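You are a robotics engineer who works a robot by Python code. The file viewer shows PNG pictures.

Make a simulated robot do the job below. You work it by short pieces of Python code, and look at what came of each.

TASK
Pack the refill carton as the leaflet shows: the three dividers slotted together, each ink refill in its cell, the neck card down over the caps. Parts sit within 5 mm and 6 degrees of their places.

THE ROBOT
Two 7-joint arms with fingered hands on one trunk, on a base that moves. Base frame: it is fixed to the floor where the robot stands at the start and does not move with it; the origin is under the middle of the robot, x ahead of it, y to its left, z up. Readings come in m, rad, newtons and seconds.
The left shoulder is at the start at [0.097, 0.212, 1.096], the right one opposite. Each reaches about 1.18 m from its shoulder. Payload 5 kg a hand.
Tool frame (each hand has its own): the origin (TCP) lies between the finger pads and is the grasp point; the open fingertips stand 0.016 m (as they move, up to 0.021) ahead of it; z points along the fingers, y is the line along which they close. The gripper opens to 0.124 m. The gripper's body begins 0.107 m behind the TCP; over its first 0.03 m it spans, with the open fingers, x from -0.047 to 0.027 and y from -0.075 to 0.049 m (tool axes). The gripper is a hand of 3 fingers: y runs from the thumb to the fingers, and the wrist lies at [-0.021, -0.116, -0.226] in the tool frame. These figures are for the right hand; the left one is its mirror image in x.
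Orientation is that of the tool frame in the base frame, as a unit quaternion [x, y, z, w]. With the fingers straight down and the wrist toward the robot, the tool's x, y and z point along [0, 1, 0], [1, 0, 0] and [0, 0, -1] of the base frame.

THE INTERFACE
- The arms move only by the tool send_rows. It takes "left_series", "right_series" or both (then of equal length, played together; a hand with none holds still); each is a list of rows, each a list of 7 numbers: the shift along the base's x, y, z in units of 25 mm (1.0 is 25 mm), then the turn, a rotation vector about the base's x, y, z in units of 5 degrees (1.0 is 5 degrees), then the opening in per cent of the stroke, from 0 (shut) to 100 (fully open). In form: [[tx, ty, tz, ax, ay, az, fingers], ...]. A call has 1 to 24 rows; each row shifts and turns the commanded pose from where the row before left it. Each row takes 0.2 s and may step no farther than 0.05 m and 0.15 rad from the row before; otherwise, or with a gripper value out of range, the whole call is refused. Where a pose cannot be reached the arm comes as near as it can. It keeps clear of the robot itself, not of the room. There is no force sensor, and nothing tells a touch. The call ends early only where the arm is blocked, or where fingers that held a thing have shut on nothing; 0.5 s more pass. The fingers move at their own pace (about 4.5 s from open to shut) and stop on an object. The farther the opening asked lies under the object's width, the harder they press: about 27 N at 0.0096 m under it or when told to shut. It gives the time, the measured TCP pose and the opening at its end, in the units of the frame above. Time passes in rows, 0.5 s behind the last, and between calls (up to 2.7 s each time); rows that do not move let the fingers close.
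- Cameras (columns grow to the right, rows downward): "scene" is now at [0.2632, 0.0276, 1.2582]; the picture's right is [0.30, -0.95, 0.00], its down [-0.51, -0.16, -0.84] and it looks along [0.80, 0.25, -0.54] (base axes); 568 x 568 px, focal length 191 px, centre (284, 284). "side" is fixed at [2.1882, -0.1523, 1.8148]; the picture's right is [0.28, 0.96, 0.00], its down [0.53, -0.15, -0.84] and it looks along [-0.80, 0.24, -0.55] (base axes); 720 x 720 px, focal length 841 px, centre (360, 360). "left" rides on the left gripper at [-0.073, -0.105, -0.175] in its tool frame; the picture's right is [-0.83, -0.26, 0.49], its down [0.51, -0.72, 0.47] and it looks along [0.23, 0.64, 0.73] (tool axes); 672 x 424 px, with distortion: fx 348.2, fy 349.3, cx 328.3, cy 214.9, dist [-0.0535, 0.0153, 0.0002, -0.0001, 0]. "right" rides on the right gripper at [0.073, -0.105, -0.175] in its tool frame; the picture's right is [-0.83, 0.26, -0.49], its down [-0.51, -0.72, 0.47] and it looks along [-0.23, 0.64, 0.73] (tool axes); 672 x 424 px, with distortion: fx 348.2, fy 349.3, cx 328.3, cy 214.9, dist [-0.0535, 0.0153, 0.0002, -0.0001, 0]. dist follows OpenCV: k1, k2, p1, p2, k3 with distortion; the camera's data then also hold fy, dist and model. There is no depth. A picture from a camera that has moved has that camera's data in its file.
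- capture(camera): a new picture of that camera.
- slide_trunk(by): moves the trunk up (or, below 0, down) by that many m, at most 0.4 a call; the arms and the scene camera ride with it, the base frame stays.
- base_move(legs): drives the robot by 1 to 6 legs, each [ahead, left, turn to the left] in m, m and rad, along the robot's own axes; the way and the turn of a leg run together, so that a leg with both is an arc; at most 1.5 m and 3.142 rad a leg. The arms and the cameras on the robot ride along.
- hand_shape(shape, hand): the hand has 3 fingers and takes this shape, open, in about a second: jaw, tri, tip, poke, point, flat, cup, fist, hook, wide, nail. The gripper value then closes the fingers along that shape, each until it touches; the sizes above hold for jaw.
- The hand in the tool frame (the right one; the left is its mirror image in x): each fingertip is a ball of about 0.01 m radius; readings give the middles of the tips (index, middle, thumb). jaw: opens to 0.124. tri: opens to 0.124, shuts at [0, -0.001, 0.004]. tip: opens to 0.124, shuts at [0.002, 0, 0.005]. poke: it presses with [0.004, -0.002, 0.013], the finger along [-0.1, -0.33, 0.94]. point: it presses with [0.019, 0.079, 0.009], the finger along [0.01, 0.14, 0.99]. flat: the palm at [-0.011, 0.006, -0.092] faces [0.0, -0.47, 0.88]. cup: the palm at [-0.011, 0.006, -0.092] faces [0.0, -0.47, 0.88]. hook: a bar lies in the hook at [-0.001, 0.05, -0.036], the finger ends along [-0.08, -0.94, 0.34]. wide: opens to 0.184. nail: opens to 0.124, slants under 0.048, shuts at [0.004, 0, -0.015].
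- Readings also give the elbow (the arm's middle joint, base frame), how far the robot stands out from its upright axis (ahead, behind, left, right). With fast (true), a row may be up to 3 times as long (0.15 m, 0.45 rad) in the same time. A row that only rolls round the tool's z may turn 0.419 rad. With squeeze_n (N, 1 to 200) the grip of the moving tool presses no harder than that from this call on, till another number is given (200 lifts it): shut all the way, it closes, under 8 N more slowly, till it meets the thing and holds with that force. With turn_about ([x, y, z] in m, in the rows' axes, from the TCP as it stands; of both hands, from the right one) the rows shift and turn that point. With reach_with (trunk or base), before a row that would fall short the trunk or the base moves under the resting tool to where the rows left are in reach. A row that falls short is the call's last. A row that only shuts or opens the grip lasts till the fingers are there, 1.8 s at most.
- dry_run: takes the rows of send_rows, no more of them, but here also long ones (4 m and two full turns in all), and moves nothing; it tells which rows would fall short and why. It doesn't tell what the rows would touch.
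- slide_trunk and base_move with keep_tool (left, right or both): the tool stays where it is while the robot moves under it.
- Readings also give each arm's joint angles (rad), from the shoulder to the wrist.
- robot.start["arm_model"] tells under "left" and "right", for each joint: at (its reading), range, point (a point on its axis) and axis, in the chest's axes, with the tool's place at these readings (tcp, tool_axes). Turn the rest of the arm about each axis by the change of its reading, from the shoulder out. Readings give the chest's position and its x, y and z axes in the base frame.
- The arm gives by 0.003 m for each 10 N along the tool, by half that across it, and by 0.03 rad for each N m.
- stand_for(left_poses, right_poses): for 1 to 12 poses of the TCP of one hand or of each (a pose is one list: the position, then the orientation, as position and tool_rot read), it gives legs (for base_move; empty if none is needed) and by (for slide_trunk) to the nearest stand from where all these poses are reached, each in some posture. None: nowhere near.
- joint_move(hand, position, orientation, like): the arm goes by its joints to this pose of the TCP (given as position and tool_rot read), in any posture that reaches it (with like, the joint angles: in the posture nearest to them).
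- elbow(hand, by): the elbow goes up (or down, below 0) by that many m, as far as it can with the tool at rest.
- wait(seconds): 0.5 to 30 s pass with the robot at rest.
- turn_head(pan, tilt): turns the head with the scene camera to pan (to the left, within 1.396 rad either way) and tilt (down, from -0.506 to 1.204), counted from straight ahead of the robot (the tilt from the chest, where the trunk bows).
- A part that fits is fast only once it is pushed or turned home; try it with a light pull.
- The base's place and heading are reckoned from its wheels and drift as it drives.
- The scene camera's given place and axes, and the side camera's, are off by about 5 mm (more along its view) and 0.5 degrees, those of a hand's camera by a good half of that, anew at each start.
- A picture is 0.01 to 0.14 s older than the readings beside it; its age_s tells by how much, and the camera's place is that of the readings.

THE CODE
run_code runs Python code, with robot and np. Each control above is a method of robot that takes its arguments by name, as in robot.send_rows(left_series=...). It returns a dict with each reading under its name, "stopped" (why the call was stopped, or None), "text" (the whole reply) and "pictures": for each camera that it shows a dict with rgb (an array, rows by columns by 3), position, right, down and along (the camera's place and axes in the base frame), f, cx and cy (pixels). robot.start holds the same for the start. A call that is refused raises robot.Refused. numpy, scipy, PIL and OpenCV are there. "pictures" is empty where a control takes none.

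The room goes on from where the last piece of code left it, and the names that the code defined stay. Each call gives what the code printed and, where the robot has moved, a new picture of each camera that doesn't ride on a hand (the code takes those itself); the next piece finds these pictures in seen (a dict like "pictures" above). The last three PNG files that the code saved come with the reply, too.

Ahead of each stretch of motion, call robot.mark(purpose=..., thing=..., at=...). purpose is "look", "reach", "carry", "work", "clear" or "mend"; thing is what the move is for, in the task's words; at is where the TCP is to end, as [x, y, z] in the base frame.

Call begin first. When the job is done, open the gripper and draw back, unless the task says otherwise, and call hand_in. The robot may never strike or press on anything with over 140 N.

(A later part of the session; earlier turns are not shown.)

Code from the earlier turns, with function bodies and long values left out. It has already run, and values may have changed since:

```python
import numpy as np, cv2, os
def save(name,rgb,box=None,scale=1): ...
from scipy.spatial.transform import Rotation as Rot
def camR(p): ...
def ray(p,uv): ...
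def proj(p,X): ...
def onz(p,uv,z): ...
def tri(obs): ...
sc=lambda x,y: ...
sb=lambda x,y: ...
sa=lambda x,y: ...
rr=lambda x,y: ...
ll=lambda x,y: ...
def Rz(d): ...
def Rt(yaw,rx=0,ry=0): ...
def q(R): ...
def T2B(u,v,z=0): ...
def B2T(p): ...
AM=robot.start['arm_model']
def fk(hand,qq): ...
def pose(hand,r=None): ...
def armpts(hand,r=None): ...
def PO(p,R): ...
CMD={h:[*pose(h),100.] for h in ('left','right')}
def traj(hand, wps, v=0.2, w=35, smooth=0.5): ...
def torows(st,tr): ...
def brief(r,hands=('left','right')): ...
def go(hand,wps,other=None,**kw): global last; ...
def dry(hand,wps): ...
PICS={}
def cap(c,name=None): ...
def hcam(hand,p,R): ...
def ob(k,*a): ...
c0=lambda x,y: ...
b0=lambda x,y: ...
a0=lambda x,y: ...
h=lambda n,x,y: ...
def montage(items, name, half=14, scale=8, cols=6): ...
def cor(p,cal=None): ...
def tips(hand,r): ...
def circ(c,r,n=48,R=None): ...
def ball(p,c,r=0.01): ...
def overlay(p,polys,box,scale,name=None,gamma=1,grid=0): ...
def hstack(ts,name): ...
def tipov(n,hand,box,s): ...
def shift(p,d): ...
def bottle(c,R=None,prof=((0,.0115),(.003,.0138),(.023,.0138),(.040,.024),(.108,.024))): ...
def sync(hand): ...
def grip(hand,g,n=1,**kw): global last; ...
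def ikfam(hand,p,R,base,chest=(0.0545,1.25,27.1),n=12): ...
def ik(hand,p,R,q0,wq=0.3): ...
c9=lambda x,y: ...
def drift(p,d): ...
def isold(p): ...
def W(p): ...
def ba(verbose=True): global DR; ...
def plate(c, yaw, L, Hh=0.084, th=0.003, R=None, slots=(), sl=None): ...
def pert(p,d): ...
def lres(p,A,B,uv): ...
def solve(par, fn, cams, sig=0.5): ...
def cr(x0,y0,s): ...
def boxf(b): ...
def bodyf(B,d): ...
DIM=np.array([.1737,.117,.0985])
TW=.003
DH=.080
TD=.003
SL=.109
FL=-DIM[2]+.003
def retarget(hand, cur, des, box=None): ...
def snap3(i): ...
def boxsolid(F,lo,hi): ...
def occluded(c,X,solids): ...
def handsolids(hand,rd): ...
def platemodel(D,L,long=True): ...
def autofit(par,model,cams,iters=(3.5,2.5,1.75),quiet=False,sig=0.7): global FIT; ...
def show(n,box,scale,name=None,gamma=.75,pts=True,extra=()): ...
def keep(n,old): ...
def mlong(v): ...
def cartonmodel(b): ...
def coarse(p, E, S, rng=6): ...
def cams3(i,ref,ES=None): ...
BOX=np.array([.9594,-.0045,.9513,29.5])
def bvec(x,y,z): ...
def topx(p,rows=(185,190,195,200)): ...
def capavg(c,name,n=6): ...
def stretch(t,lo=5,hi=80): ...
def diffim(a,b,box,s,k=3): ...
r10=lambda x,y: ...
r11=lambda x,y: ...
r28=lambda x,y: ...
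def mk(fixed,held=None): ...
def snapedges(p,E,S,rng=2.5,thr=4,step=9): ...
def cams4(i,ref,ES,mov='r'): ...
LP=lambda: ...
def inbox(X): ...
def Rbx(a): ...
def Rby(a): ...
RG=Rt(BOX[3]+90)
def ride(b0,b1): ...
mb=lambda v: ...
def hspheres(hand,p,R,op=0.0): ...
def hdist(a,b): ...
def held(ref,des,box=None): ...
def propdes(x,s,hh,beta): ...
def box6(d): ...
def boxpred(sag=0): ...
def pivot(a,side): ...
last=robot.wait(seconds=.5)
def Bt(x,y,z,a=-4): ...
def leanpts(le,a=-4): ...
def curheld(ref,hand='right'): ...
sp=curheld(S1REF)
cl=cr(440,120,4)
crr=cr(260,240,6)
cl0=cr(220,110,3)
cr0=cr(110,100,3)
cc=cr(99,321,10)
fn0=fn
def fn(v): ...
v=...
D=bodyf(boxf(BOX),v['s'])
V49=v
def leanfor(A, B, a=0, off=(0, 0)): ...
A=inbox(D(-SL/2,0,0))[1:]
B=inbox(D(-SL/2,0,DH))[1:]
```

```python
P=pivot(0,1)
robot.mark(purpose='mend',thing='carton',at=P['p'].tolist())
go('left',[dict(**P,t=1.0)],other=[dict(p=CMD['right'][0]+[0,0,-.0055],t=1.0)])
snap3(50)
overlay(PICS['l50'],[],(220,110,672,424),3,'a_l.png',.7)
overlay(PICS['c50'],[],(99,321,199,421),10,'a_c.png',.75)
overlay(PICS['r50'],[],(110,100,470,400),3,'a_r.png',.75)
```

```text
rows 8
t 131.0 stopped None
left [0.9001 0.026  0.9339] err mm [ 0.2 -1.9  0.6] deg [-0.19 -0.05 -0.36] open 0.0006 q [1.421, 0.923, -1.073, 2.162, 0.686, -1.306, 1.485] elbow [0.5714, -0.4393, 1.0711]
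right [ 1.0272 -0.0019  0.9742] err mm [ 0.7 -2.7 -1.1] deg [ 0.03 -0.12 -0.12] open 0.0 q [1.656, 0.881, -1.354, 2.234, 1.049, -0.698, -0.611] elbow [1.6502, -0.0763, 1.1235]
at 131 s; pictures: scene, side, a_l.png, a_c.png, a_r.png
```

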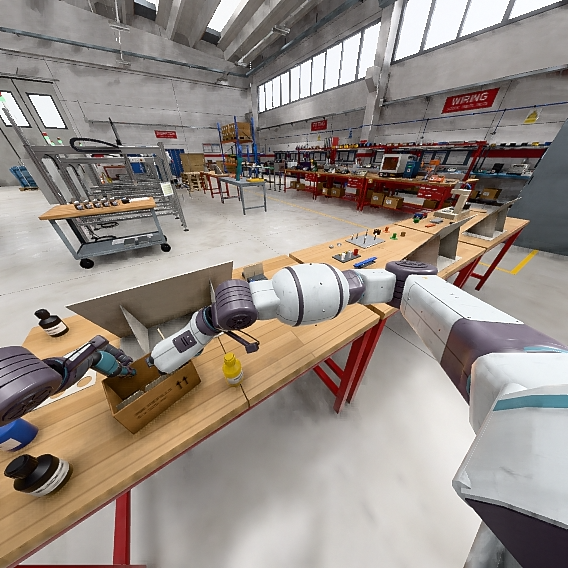

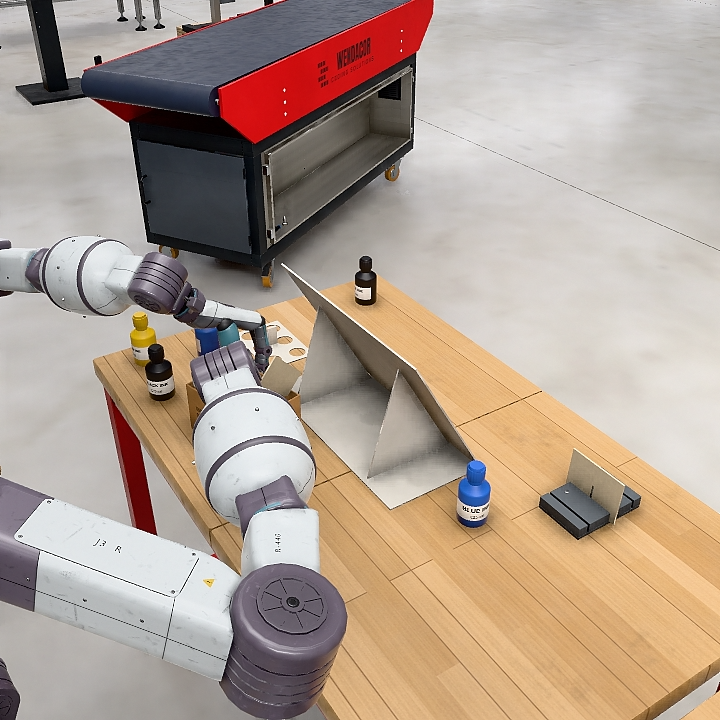

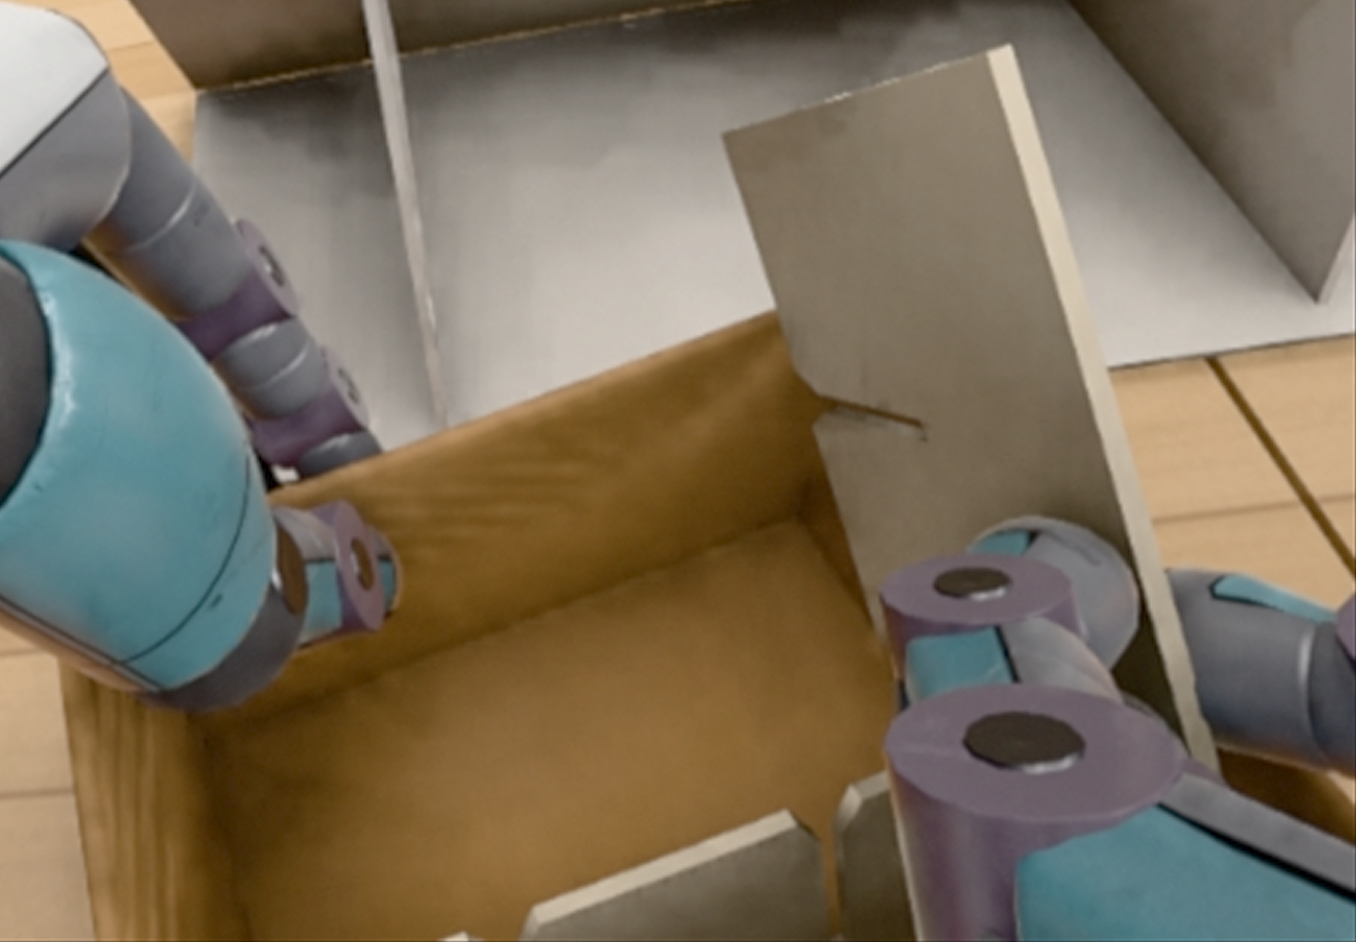

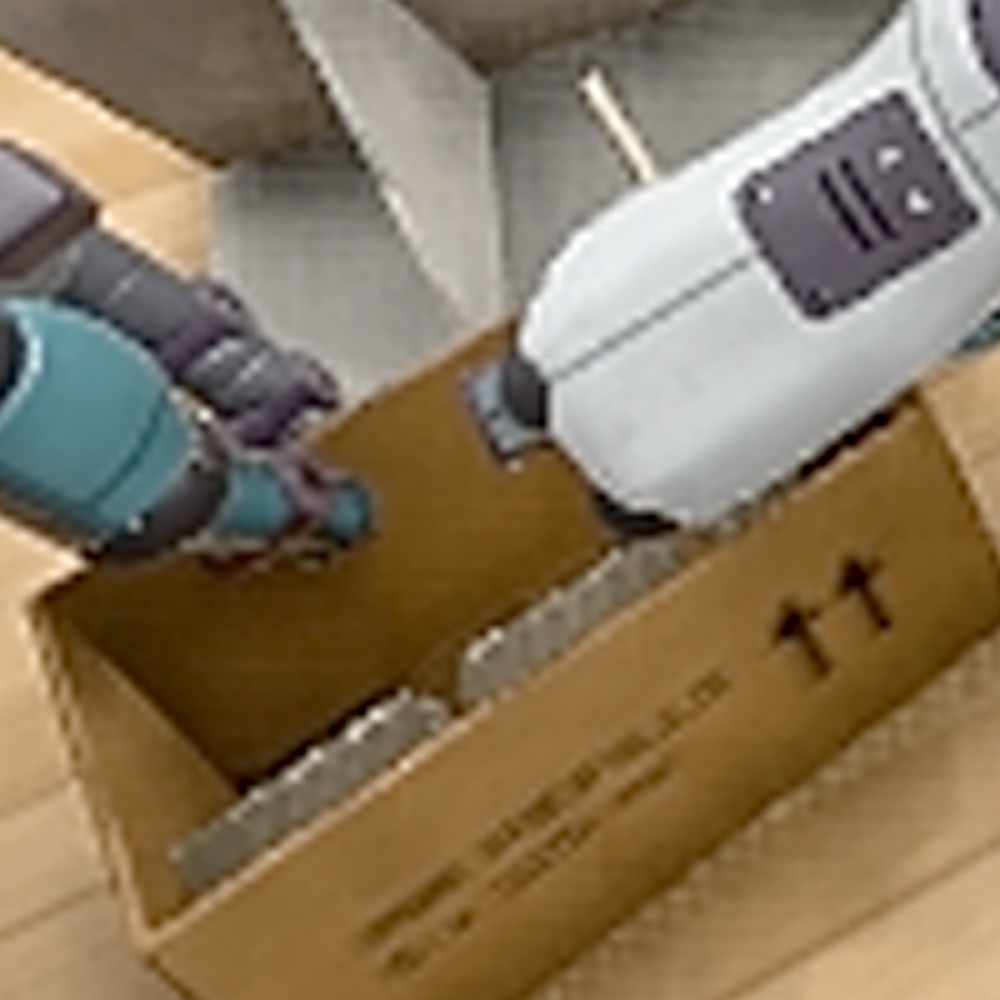

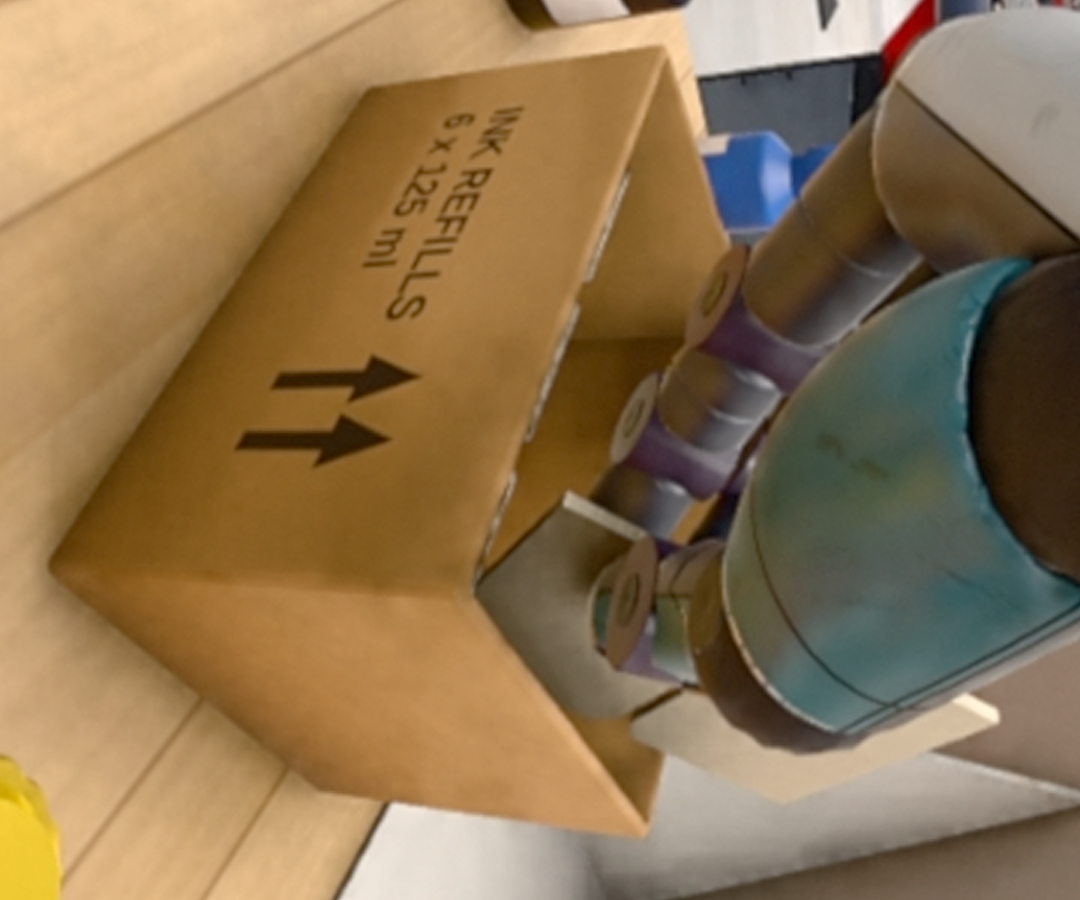

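```python
def fn(v):
    D=bodyf(boxf(BOX),v['s']); l=SL/2;e=TD/2
    b=v['b']; Rc=Rot.from_euler('xyz',b[3:],degrees=True).as_matrix(); p0=np.array([0,DIM[1]/2,-DIM[2]])
    C=lambda x,y,z: BOX[:3]+bvec(*(b[:3]+p0+Rc@(np.array([x,y,z])-p0)))
    a=np.radians(v['le']); y0=-.0555+.003*np.cos(a)
    T=lambda x,t=0: C(x+v['dx'],y0+.08*np.sin(a)-t*np.cos(a),FL+.08*np.cos(a)+t*np.sin(a))
    A,Wd,Hh=DIM/[2,2,1]
    return [('l',D(l,e,0),cl0(722,134)),('l',D(l,e,DH),cl0(987,53)),('l',D(l,-e,DH),cl0(1011,43)),('l',(D(l,e,DH),D(-l,e,DH)),cl0(1185,740)),
     ('l',D(.006,e,0),cl0(797,370)),('l',D(-.006,e,0),cl0(811,428)),
     ('r',D(-l,-e,DH),cr0(562,505)),('r',D(-l,e,DH),cr0(567,490)),('r',D(l,-e,DH),cr0(998,725)),('r',D(l,e,DH),cr0(999,711)),('r',D(l,-e,0),cr0(785,802)),
     ('l',C(.0839,.0555,FL),cl0(800,517)),('l',C(-.0839,.0555,FL),cl0(207,735)),('l',(C(-.0839,.0585,0),C(.0839,.0585,0)),cl0(700,337)),('l',(C(-A,-Wd,0),C(-A,Wd,0)),cl0(90,900)),
     ('l',T(-.0225),cl0(535,903)),('l',T(.0225),cl0(785,810)),('l',T(.0345),cl0(848,785)),
     ('r',C(A,Wd,0),cr0(648,837)),('r',C(-A,-Wd,0),cr0(662,45)),('r',C(-A,-Wd,-Hh),cr0(367,88)),('r',C(A,-Wd,-Hh),cr0(48,568)),('r',C(A,Wd,-Hh),cr0(318,790)),('r',C(A,-Wd,0),cr0(465,592)),
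     ('r',T(-.0225),cr0(580,306)),('r',T(.0345),cr0(515,476)),
     ('c',C(-A,Wd,0),cc(22,603)),('c',C(-A,-Wd,0),cc(142,958)),('c',C(A,-Wd,0),cc(925,400))]
v,cp=solve(dict(s=(V49['s']+[0,0,-.0055,0,0,0],np.r_[.005,.005,.005,3,5,3]),b=(np.r_[0,0,0,0.,0,0],np.r_[.003,.003,.0007,1,.3,1]),le=(27.,5),dx=(0.,.001)),fn,dict(l=(W('l50'),.001,.2),r=(W('r50'),.001,.2),c=(W('c50'),.002,.2)))
D=bodyf(boxf(BOX),v['s']); A=inbox(D(-SL/2,0,0))[1:];B=inbox(D(-SL/2,0,DH))[1:]; print(A,B,leanfor(A,B,v['b'][3],v['b'][1:3]))
V50=v
def wallclr(S,box=None):
    # clearance of spheres to the four carton walls (near, far, left, right), mm
    box=BOX if box is None else box; X=(S[:,:3]-box[:3])@Rz(box[3]); a,w,Hh=DIM/[2,2,1]; out=[]
    for lo,hi in(((-a,-w,-Hh),(a,-w+TW,0)),((-a,w-TW,-Hh),(a,w,0)),((-a,-w,-Hh),(-a+TW,w,0)),((a-TW,-w,-Hh),(a,w,0))):
        out.append((np.linalg.norm(X-np.clip(X,lo,hi),axis=1)-S[:,3]).min())
    return (np.array(out)*1000).round(1)
le=np.radians(v['le'])
for tilt in(15,20,24,28):
  for roll in(10,15,20):
    R=Rbx(-tilt)@Rby(-roll)@RG; r=.08-.009
    cpt=BOX[:3]+bvec(-.052,-.0555-.001+.0015*np.cos(le)+r*np.sin(le),FL+r*np.cos(le)); p=cpt-R@[0,-.0005,.004]
    S=hspheres('left',p,R,.011); print(tilt,roll,inbox(p),wallclr(S),hdist(S,hspheres('right',*pose('right'))),ik('left',p,R,last['left_joint angles']))
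    print('    tips',[ (inbox(p+R@np.array(t))*1000).round(0).tolist() for t in last['left_fingertips']])
```

```text
rms 0.52 [(14, 'l', [-1.1]), (15, 'l', [-1.3, 1.5]), (24, 'r', [-1.3, 0.6])]
s [  0.0647   0.0438  -0.0112  -1.312  -42.8053  89.9338] +- [0.0012 0.0012 0.0007 0.2951 0.1844 0.2764]
b [ 0.0002 -0.0016 -0.0008 -0.9938 -0.154   0.4809] +- [0.0013 0.0013 0.0007 0.1931 0.1639 0.183 ]
le 24.0353 +- 0.3033
dx 0.0004 +- 0.0003
@l [ 1.5 -1.5  0.6] [0.01 0.01 0.13]
@r [-2.1  2.   0.9] [ 0.08  0.18 -0.23]
@c [ 0.3  0.1 -0.2] [-0.03  0.02 -0.18]
[ 0.0038 -0.0482] [-0.0505  0.0105] lean 24.0 margin 5.9
15 10 [-0.0527 -0.0247 -0.027 ] [ -9.5  18.   -4.9 115.7] (np.float64(0.05), 11, 7) (array([ 1.46,  0.89, -1.07,  2.21,  0.93, -1.59,  1.46]), np.float64(0.0), array([-0.07, -0.13,  1.07]), array([0.32, 0.06, 1.17]))
    tips [[-45.0, -18.0, -31.0], [-68.0, -18.0, -36.0], [-53.0, -35.0, -27.0]]
15 15 [-0.053  -0.0247 -0.0271] [ -9.6  18.4  -9.5 115.8] (np.float64(0.061), 5, 2) (array([ 1.45,  0.94, -1.07,  2.23,  0.94, -1.49,  1.5 ]), np.float64(0.0), array([-0.08, -0.15,  1.08]), array([0.3 , 0.05, 1.16]))
    tips [[-45.0, -18.0, -31.0], [-68.0, -18.0, -37.0], [-53.0, -35.0, -27.0]]
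15 20 [-0.0534 -0.0248 -0.0272] [ -9.7  18.9 -13.5 116. ] (np.float64(0.066), 5, 2) (array([ 1.43,  0.99, -1.07,  2.24,  0.95, -1.38,  1.54]), np.float64(0.0), array([-0.1 , -0.17,  1.09]), array([0.29, 0.04, 1.15]))
    tips [[-45.0, -18.0, -30.0], [-68.0, -18.0, -39.0], [-53.0, -35.0, -27.0]]
20 10 [-0.0527 -0.0244 -0.0271] [ -7.   14.7  -6.6 115.7] (np.float64(0.054), 5, 2) (array([ 1.48,  0.88, -1.07,  2.16,  1.03, -1.6 ,  1.44]), np.float64(0.0), array([-0.06, -0.13,  1.08]), array([0.32, 0.08, 1.17]))
    tips [[-45.0, -18.0, -32.0], [-68.0, -18.0, -37.0], [-53.0, -35.0, -26.0]]
20 15 [-0.053  -0.0244 -0.0272] [ -7.2  15.4 -10.7 115.8] (np.float64(0.06), 5, 2) (array([ 1.47,  0.93, -1.07,  2.18,  1.05, -1.5 ,  1.48]), np.float64(0.0), array([-0.08, -0.14,  1.08]), array([0.3 , 0.07, 1.16]))
    tips [[-45.0, -18.0, -32.0], [-68.0, -19.0, -38.0], [-53.0, -35.0, -26.0]]
20 20 [-0.0534 -0.0245 -0.0273] [ -7.3  15.5 -14.  116. ] (np.float64(0.065), 5, 2) (array([ 1.45,  0.98, -1.07,  2.19,  1.05, -1.39,  1.51]), np.float64(0.0), array([-0.09, -0.16,  1.09]), array([0.28, 0.06, 1.16]))
    tips [[-45.0, -18.0, -31.0], [-68.0, -19.0, -39.0], [-53.0, -35.0, -26.0]]
24 10 [-0.0527 -0.0242 -0.0273] [ -4.9  11.3  -6.6 115.7] (np.float64(0.054), 5, 2) (array([ 1.5 ,  0.87, -1.07,  2.12,  1.11, -1.6 ,  1.42]), np.float64(0.0), array([-0.06, -0.12,  1.08]), array([0.31, 0.09, 1.17]))
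    tips [[-45.0, -18.0, -33.0], [-68.0, -19.0, -37.0], [-53.0, -34.0, -26.0]]
24 15 [-0.053  -0.0242 -0.0273] [ -5.1  11.5 -10.7 115.8] (np.float64(0.06), 5, 2) (array([ 1.48,  0.92, -1.07,  2.14,  1.12, -1.51,  1.46]), np.float64(0.0), array([-0.08, -0.14,  1.09]), array([0.3 , 0.09, 1.16]))
    tips [[-45.0, -18.0, -32.0], [-68.0, -19.0, -38.0], [-53.0, -34.0, -26.0]]
24 20 [-0.0534 -0.0242 -0.0274] [ -5.3  12.2 -14.  116. ] (np.float64(0.065), 5, 2) (array([ 1.46,  0.97, -1.07,  2.15,  1.13, -1.41,  1.49]), np.float64(0.0), array([-0.09, -0.16,  1.09]), array([0.28, 0.08, 1.16]))
    tips [[-45.0, -18.0, -32.0], [-68.0, -20.0, -40.0], [-53.0, -34.0, -26.0]]
28 10 [-0.0527 -0.0239 -0.0274] [ -2.7   7.5  -6.7 115.7] (np.float64(0.054), 5, 2) (array([ 1.51,  0.86, -1.07,  2.08,  1.18, -1.61,  1.4 ]), np.float64(0.0), array([-0.06, -0.12,  1.08]), array([0.31, 0.11, 1.17]))
    tips [[-45.0, -18.0, -33.0], [-68.0, -19.0, -38.0], [-53.0, -34.0, -25.0]]
28 15 [-0.053  -0.024  -0.0275] [ -2.9   8.3 -11.2 115.8] (np.float64(0.059), 5, 2) (array([ 1.49,  0.91, -1.07,  2.1 ,  1.19, -1.52,  1.44]), np.float64(0.0), array([-0.07, -0.14,  1.09]), array([0.29, 0.1 , 1.17]))
    tips [[-45.0, -18.0, -33.0], [-68.0, -20.0, -39.0], [-53.0, -34.0, -25.0]]
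28 20 [-0.0534 -0.024  -0.0276] [ -3.2   9.6 -14.  116. ] (np.float64(0.064), 5, 2) (array([ 1.47,  0.95, -1.07,  2.11,  1.21, -1.42,  1.47]), np.float64(0.0), array([-0.09, -0.15,  1.09]), array([0.27, 0.1 , 1.16]))
    tips [[-45.0, -18.0, -32.0], [-68.0, -20.0, -40.0], [-53.0, -34.0, -25.0]]
at 131 s; pictures: none, as the robot has not moved
```

```python
print(AM['left']['range'])
def pinchpose(le,tilt=28,roll=10,x=-.044,dep=.008,box=None,dy=0):
    box=BOX if box is None else box; le=np.radians(le); R=Rbx(-tilt)@Rby(-roll)@RG; r=.08-dep
    return box[:3]+bvec(x,-.0555+dy+.0015*np.cos(le)+r*np.sin(le),FL+r*np.cos(le))-R@[0,-.0005,.004],R
pg,Rg=pinchpose(26.5,dy=-.0016)
p0=CMD['left'][0]
wps=[dict(p=p0+[0,0,.048],v=.08),dict(p=pg-Rg[:,2]*.066,R=Rg,g=8),dict(p=pg-Rg[:,2]*.03,v=.06)]
dry('left',wps)
g0=CMD['left'][2]; CMD['left'][2]=10
for p,R,g in traj('left',wps):
    S=hspheres('left',p,R,g*.00124); print(inbox(p),wallclr(S),hdist(S,hspheres('right',*pose('right')))[0])
CMD['left'][2]=g0
print(wallclr(hspheres('left',pg,Rg,.01)))
```

```text
[[-1.15192, 2.96706], [-0.40143, 2.56563], [-2.56563, 2.56563], [0.03491, 2.51327], [-2.86234, 2.86234], [-2.00713, 2.00713], [-3.00197, 3.00197]]
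every row is in reach
left fingertips at the last pose, as now bent (base frame): [[0.923, -0.028, 0.944], [0.904, -0.04, 0.94], [0.924, -0.046, 0.952]]
[-0.0347  0.0572 -0.0147] [60.6  3.5 24.9 98.3] 0.06
[-0.0347  0.0572 -0.0056] [64.2  3.5 27.9 98.3] 0.06
[-0.0347  0.0572  0.009 ] [69.7  4.  27.9 98.6] 0.059
[-0.0356  0.0551  0.0217] [ 73.5   6.   27.8 100.7] 0.059
[-0.0384  0.0489  0.0286] [ 73.4   7.4  25.9 103.9] 0.058
[-0.0429  0.0387  0.0298] [ 69.    7.   21.5 108.1] 0.057
[-0.0479  0.0276  0.0297] [ 61.1  10.4  16.6 112.7] 0.057
[-0.0523  0.017   0.0288] [ 52.3  11.4  11.9 116.7] 0.057
[-0.0542  0.0084  0.0242] [ 43.4   7.6   7.2 118. ] 0.056
[-0.0534  0.0019  0.0159] [ 34.    0.5   2.5 116.6] 0.054
[-0.0515 -0.0032  0.0064] [ 25.8  -1.4  -0.7 114.6] 0.052
[-0.0503 -0.0063  0.0004] [ 21.3   0.6   0.2 113.4] 0.051
[-0.0499 -0.0075 -0.0017] [ 19.7   0.3   0.2 112.9] 0.051
[  0.2   5.    0.  107.7]
at 131 s; pictures: scene, side
```

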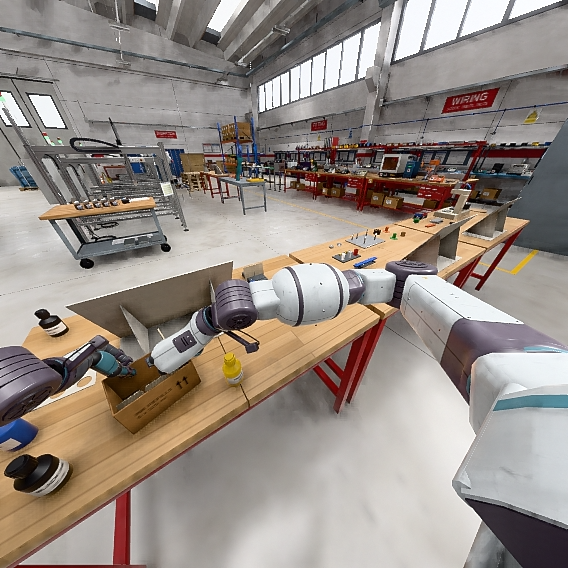

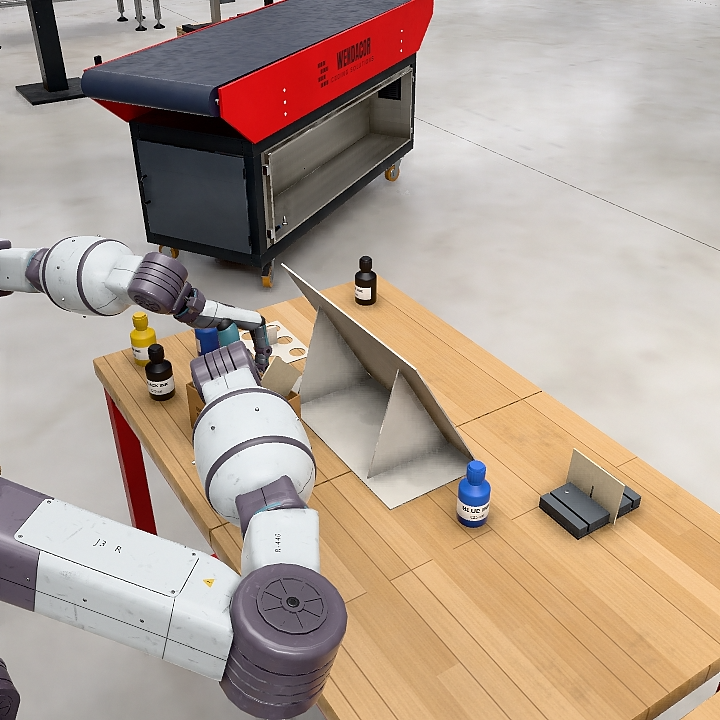

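```python
pre=BOX[:3]+bvec(-.044,-.013,-.002)
robot.mark(purpose='mend',thing='long divider',at=pg.tolist())
grip('left',11,1)
print(last['left_opening'])
if last['left_opening']>.009:
    go('left',[dict(p=p0+[0,0,.048],v=.08),dict(p=BOX[:3]+bvec(-.044,-.010,.032),R=Rg,g=8),dict(p=pre,v=.06)])
snap3(51)
overlay(PICS['l51'],[],(220,110,672,424),3,'a_l.png',.7)
overlay(PICS['c51'],[],(99,321,199,421),10,'a_c.png',.75)
overlay(PICS['r51'],[],(110,100,470,400),3,'a_r.png',.75)
```

```text
t 132.4 stopped None
left [0.9001 0.0258 0.9338] err mm [ 0.2 -2.1  0.5] deg [-0.19 -0.05 -0.36] open 0.012 q [1.421, 0.923, -1.073, 2.162, 0.688, -1.306, 1.484] elbow [0.5714, -0.4393, 1.0711]
[[-0.0079, 0.018, 0.0057], [0.016, 0.0168, 0.0042], [-0.0002, -0.018, 0.0034]]
0.012
rows 13
t 135.4 stopped None
left [ 0.9264 -0.0394  0.95  ] err mm [-0.3 -1.8  0.7] deg [ 0.22  0.05 -0.15] open 0.0084 q [1.564, 0.846, -1.075, 2.059, 1.215, -1.639, 1.408] elbow [0.5823, -0.3875, 1.0917]
at 135 s; pictures: scene, side, a_l.png, a_c.png, a_r.png
```

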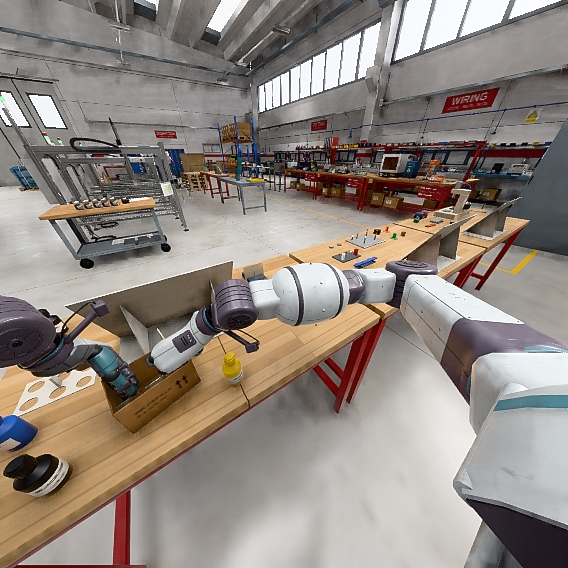

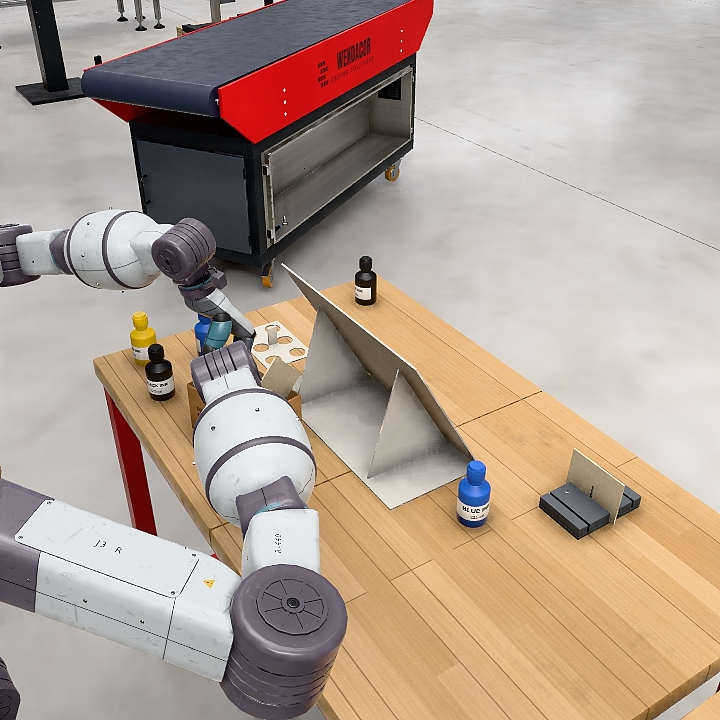

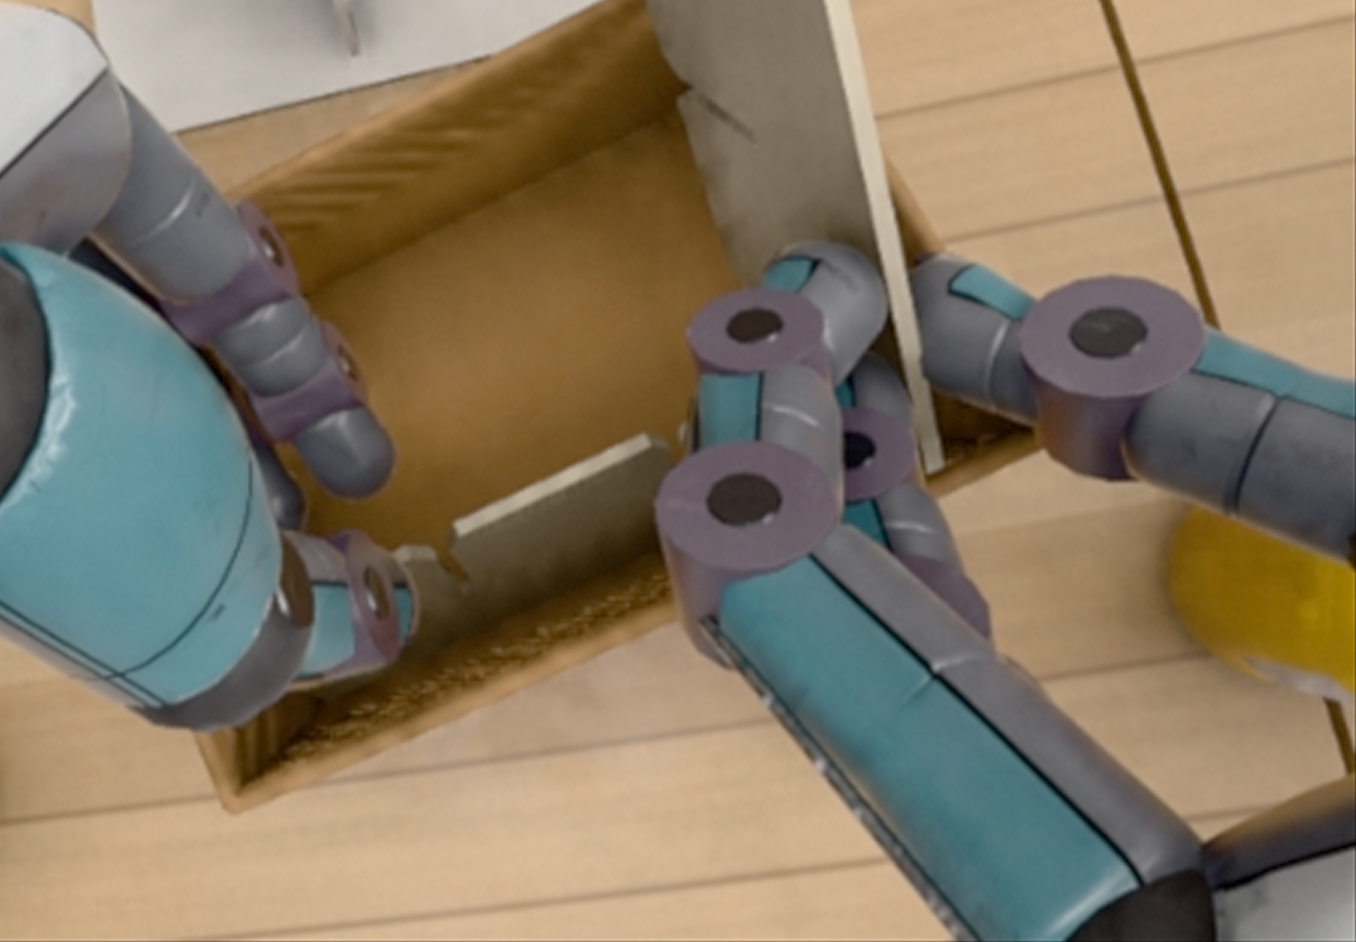

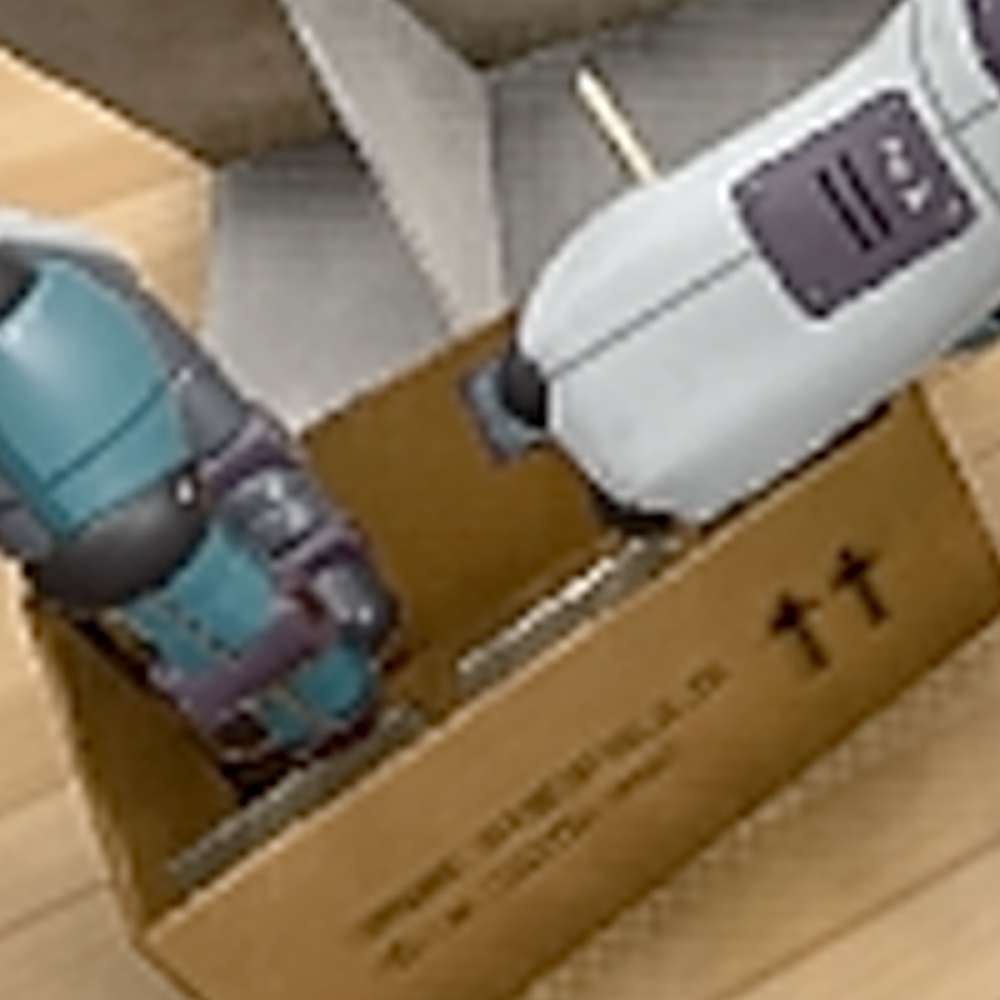

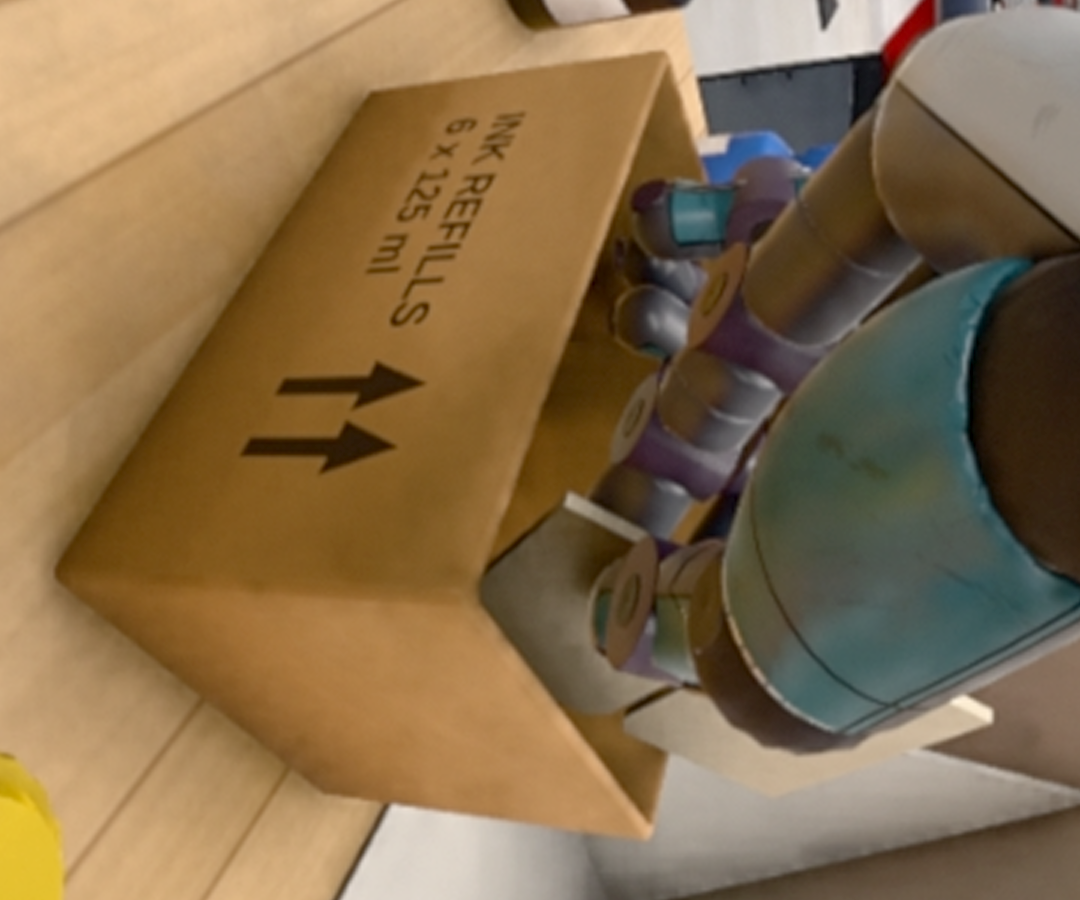

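```python
def fn(v):
    D=bodyf(boxf(BOX),v['s']); l=SL/2;e=TD/2
    b=v['b']; Rc=Rot.from_euler('xyz',b[3:],degrees=True).as_matrix()
    C=lambda x,y,z: BOX[:3]+bvec(*(b[:3]+Rc@(np.array([x,y,z]))))
    a=np.radians(v['le']); y0=-.0555+.003*np.cos(a)+v['dy']
    T=lambda x,t=0: C(x+v['dx'],y0+.08*np.sin(a)-t*np.cos(a),FL+.08*np.cos(a)+t*np.sin(a))
    A,Wd,Hh=DIM/[2,2,1]
    return [('l',D(-l,e,DH),cl0(927,473)),('l',D(-l,-e,DH),cl0(945,468)),('l',(D(l,e,DH),D(-l,e,DH)),cl0(830,20)),('l',(D(l,-e,DH),D(-l,-e,DH)),cl0(851,20)),
     ('l',D(.006,e,0),cl0(663,55)),('l',D(-.006,e,0),cl0(676,99)),('l',(D(l,e,0),D(-l,e,0)),cl0(728,258)),
     ('r',D(-l,-e,DH),cr0(563,506)),('r',D(-l,e,DH),cr0(568,491)),('r',D(l,-e,DH),cr0(992,724)),('r',D(l,e,DH),cr0(993,710)),('r',D(l,-e,0),cr0(775,797)),
     ('l',C(-A,-Wd,0),cl0(228,815)),('l',(C(-A,-Wd,0),C(A,-Wd,0)),cl0(990,473)),('l',(C(-A,-Wd,0),C(A,-Wd,0)),cl0(640,635)),('l',(C(-A,Wd,0),C(A,Wd,0)),cl0(560,22)),('l',(C(-A,Wd,0),C(A,Wd,0)),cl0(300,152)),
     ('l',(C(-A,.0555,FL),C(A,.0555,FL)),cl0(600,148)),('l',(C(A,-Wd,0),C(A,Wd,0)),cl0(925,217)),
     ('l',T(-.0225),cl0(453,523)),('l',T(.0225),cl0(646,433)),('l',T(-.0225,.003),cl0(459,537)),('l',T(.0225,.003),cl0(652,446)),
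     ('r',C(A,Wd,0),cr0(653,840)),('r',C(-A,-Wd,0),cr0(665,50)),('r',C(-A,-Wd,-Hh),cr0(371,91)),('r',C(A,-Wd,-Hh),cr0(55,574)),('r',C(A,Wd,-Hh),cr0(325,793)),('r',C(A,-Wd,0),cr0(472,598)),
     ('c',C(-A,Wd,0),cc(15,598)),('c',C(-A,-Wd,0),cc(135,948)),('c',C(A,-Wd,0),cc(922,392)),('c',(T(0,.0015),T(.02,.0015)),cc(550,603))]
v,cp=solve(dict(s=(V50['s'],np.r_[.005,.005,.005,3,5,3]),b=(np.r_[0,0,0,0.,0,0],np.r_[.003,.003,.0005,.05,.05,1]),le=(24.,5),dx=(0.,.001),dy=(0.,.001)),fn,dict(l=(W('l51'),.001,.2),r=(W('r51'),.001,.2),c=(W('c51'),.002,.2)))
D=bodyf(boxf(BOX),v['s']); A=inbox(D(-SL/2,0,0))[1:];B=inbox(D(-SL/2,0,DH))[1:]; print(A,B,leanfor(A,B,v['b'][3],v['b'][1:3]))
V51=v; CP51=cp
# hand model check
S=hspheres('left',*pose('left'),.01)
def sph(p,S,col=(255,0,0)):
    L=[]
    for s in S:
        d=s[:3]-p['position']; d/=np.linalg.norm(d); a=np.cross(d,[0,0,1.]); a/=np.linalg.norm(a); b=np.cross(d,a); t=np.linspace(0,2*np.pi,25)
        L.append((s[:3]+s[3]*(np.outer(np.cos(t),a)+np.outer(np.sin(t),b)),col))
    return L
ix=[0,5,12,17,24,29,35]
overlay(W('l51'),sph(W('l51'),S[ix]),(220,140,420,400),4,'a_l.png',.7)
overlay(cp['c'],sph(cp['c'],S[ix]),(90,340,170,420),12,'a_c.png',.7)
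Sr=hspheres('right',*pose('right'),0)
overlay(cp['l'],sph(cp['l'],Sr[ix]),(400,150,672,400),4,'a_r.png',.7)
print(last['left_fingertips'])
```

```text
rms 0.5 [(4, 'l', [-0.4, -1.2]), (27, 'r', [1.1, 0.5]), (28, 'r', [-1.8, 0.2])]
s [  0.063    0.0435  -0.0135  -1.7888 -41.8816  91.1499] +- [0.0013 0.0012 0.0006 0.2887 0.2386 0.2618]
b [-0.      0.0012  0.     -0.0463 -0.0199  0.8437] +- [0.0013 0.0012 0.0004 0.0625 0.0519 0.1589]
le 19.8296 +- 0.7715
dx -0.0001 +- 0.0003
dy 0.0002 +- 0.001
@l [ 2.3 -1.5  0.9] [ 0.01  0.13 -0.06]
@r [-2.3  1.6 -0.7] [ 0.49  0.27 -0.01]
@c [ 0.5 -0.5 -0.6] [-0.07  0.   -0.12]
[ 0.0029 -0.0499] [-0.0505  0.0097] lean 20.6 margin 9.0
[[-0.0077, 0.0154, 0.0048], [0.0151, 0.0139, 0.0052], [0.0001, -0.0158, 0.0031]]
at 135 s; pictures: a_l.png, a_c.png, a_r.png
```

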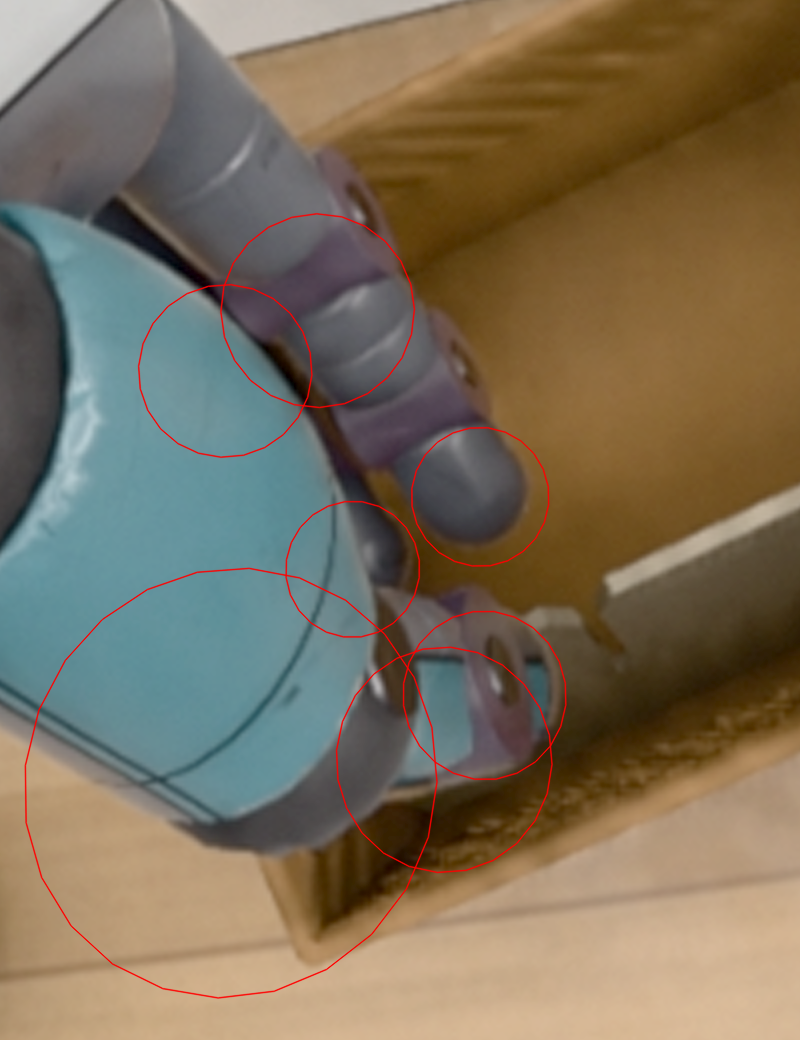

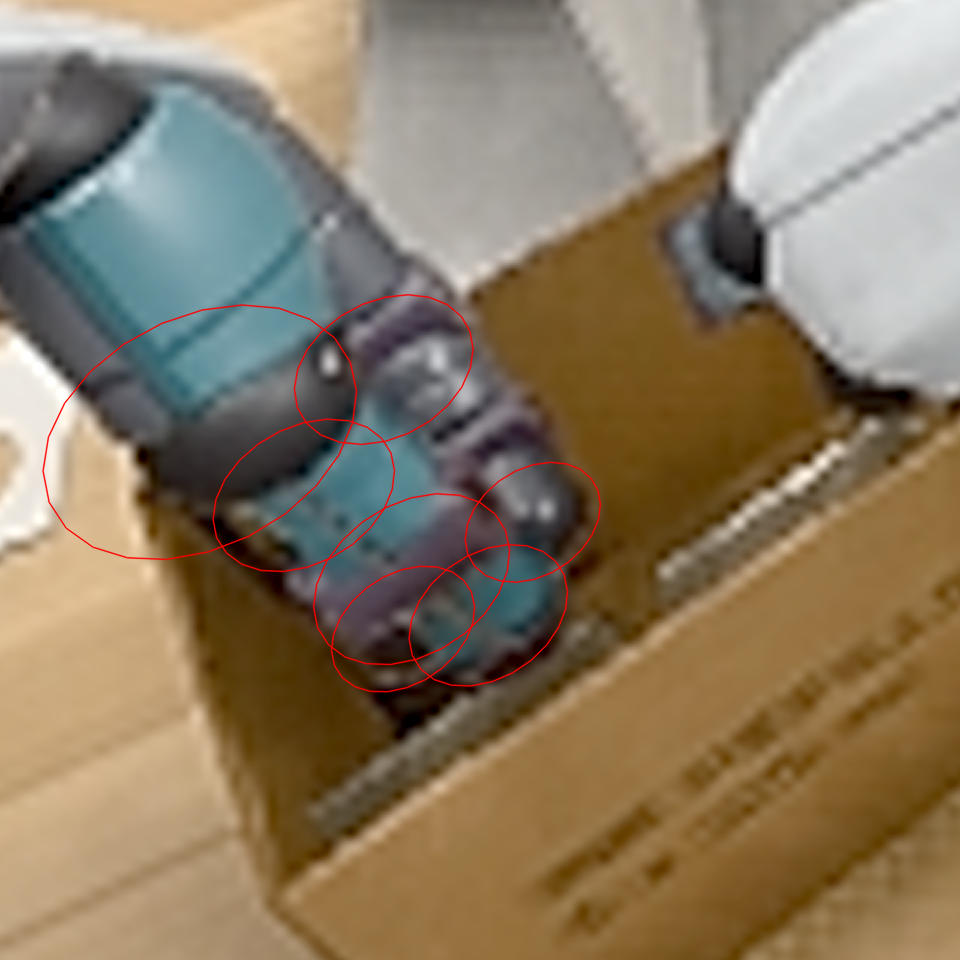

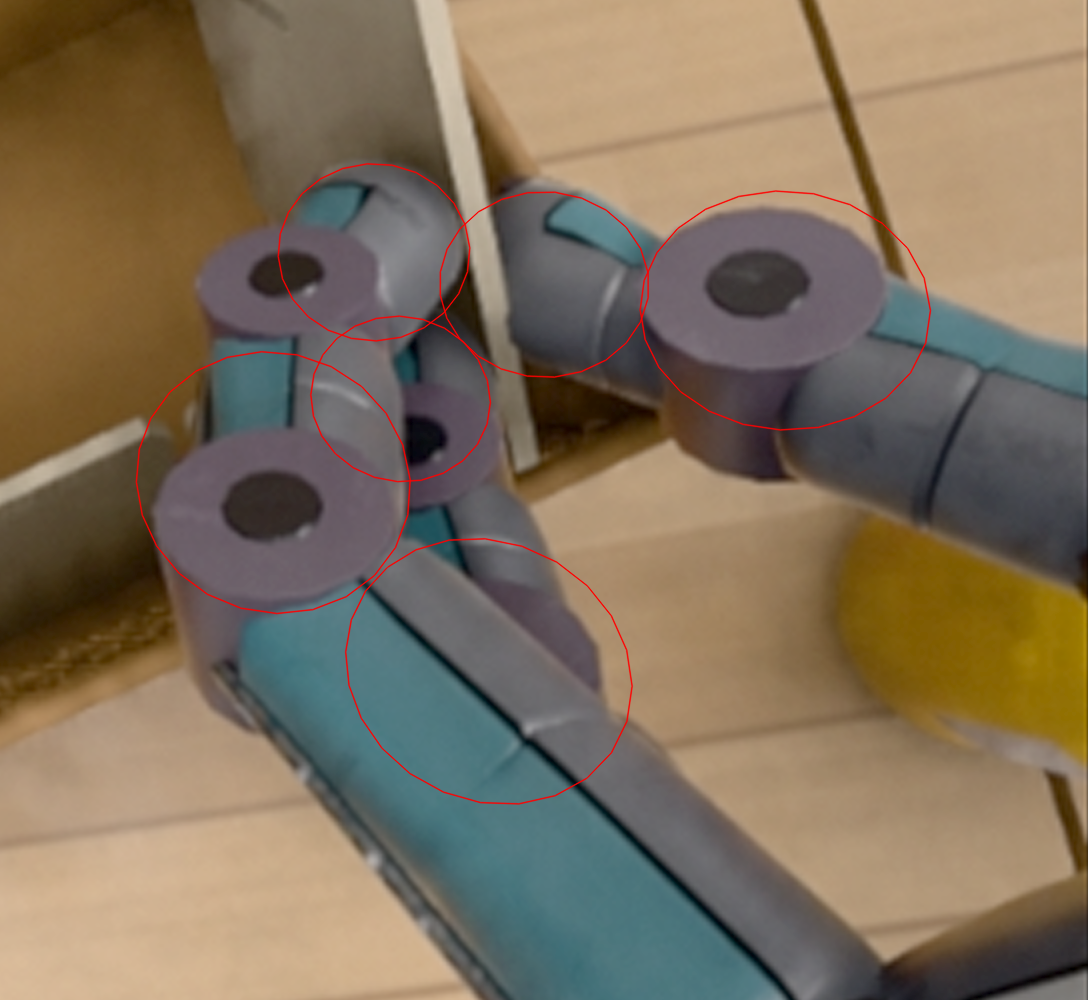

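```python
for d in([.002,.003],[.0025,.0035],[.001,.004],[.003,.004]): print(d,leanfor(A+d,B+d,0,V51['b'][1:3]))
pr=CMD['right'][0]+bvec(0,.0025,.0035)
robot.mark(purpose='mend',thing='long divider',at=pr.tolist())
pr0=pose('right')[0]
go('right',[dict(p=pr,t=.3)],smooth=.3)
print(Rz(BOX[3]).T@(pose('right')[0]-pr0))
snap3(52)
overlay(PICS['l52'],[],(220,110,672,424),3,'a_l.png',.7)
overlay(PICS['c52'],[],(99,321,199,421),10,'a_c.png',.75)
overlay(PICS['r52'],[],(110,100,470,400),3,'a_r.png',.75)
```

```text
[0.002, 0.003] lean 26.8 margin 5.5
[0.0025, 0.0035] lean 28.2 margin 4.8
[0.001, 0.004] lean 26.6 margin 5.6
[0.003, 0.004] lean 29.7 margin 4.1
rows 3
t 136.3 stopped None
right [1.0259 0.0017 0.9773] err mm [ 0.6 -1.2 -1.5] deg [ 0.03 -0.12 -0.12] open 0.0 q [1.667, 0.878, -1.351, 2.229, 1.063, -0.703, -0.616] elbow [1.6462, -0.0768, 1.1226]
[0.0004 0.0038 0.0034]
at 136 s; pictures: scene, side, a_l.png, a_c.png, a_r.png
```

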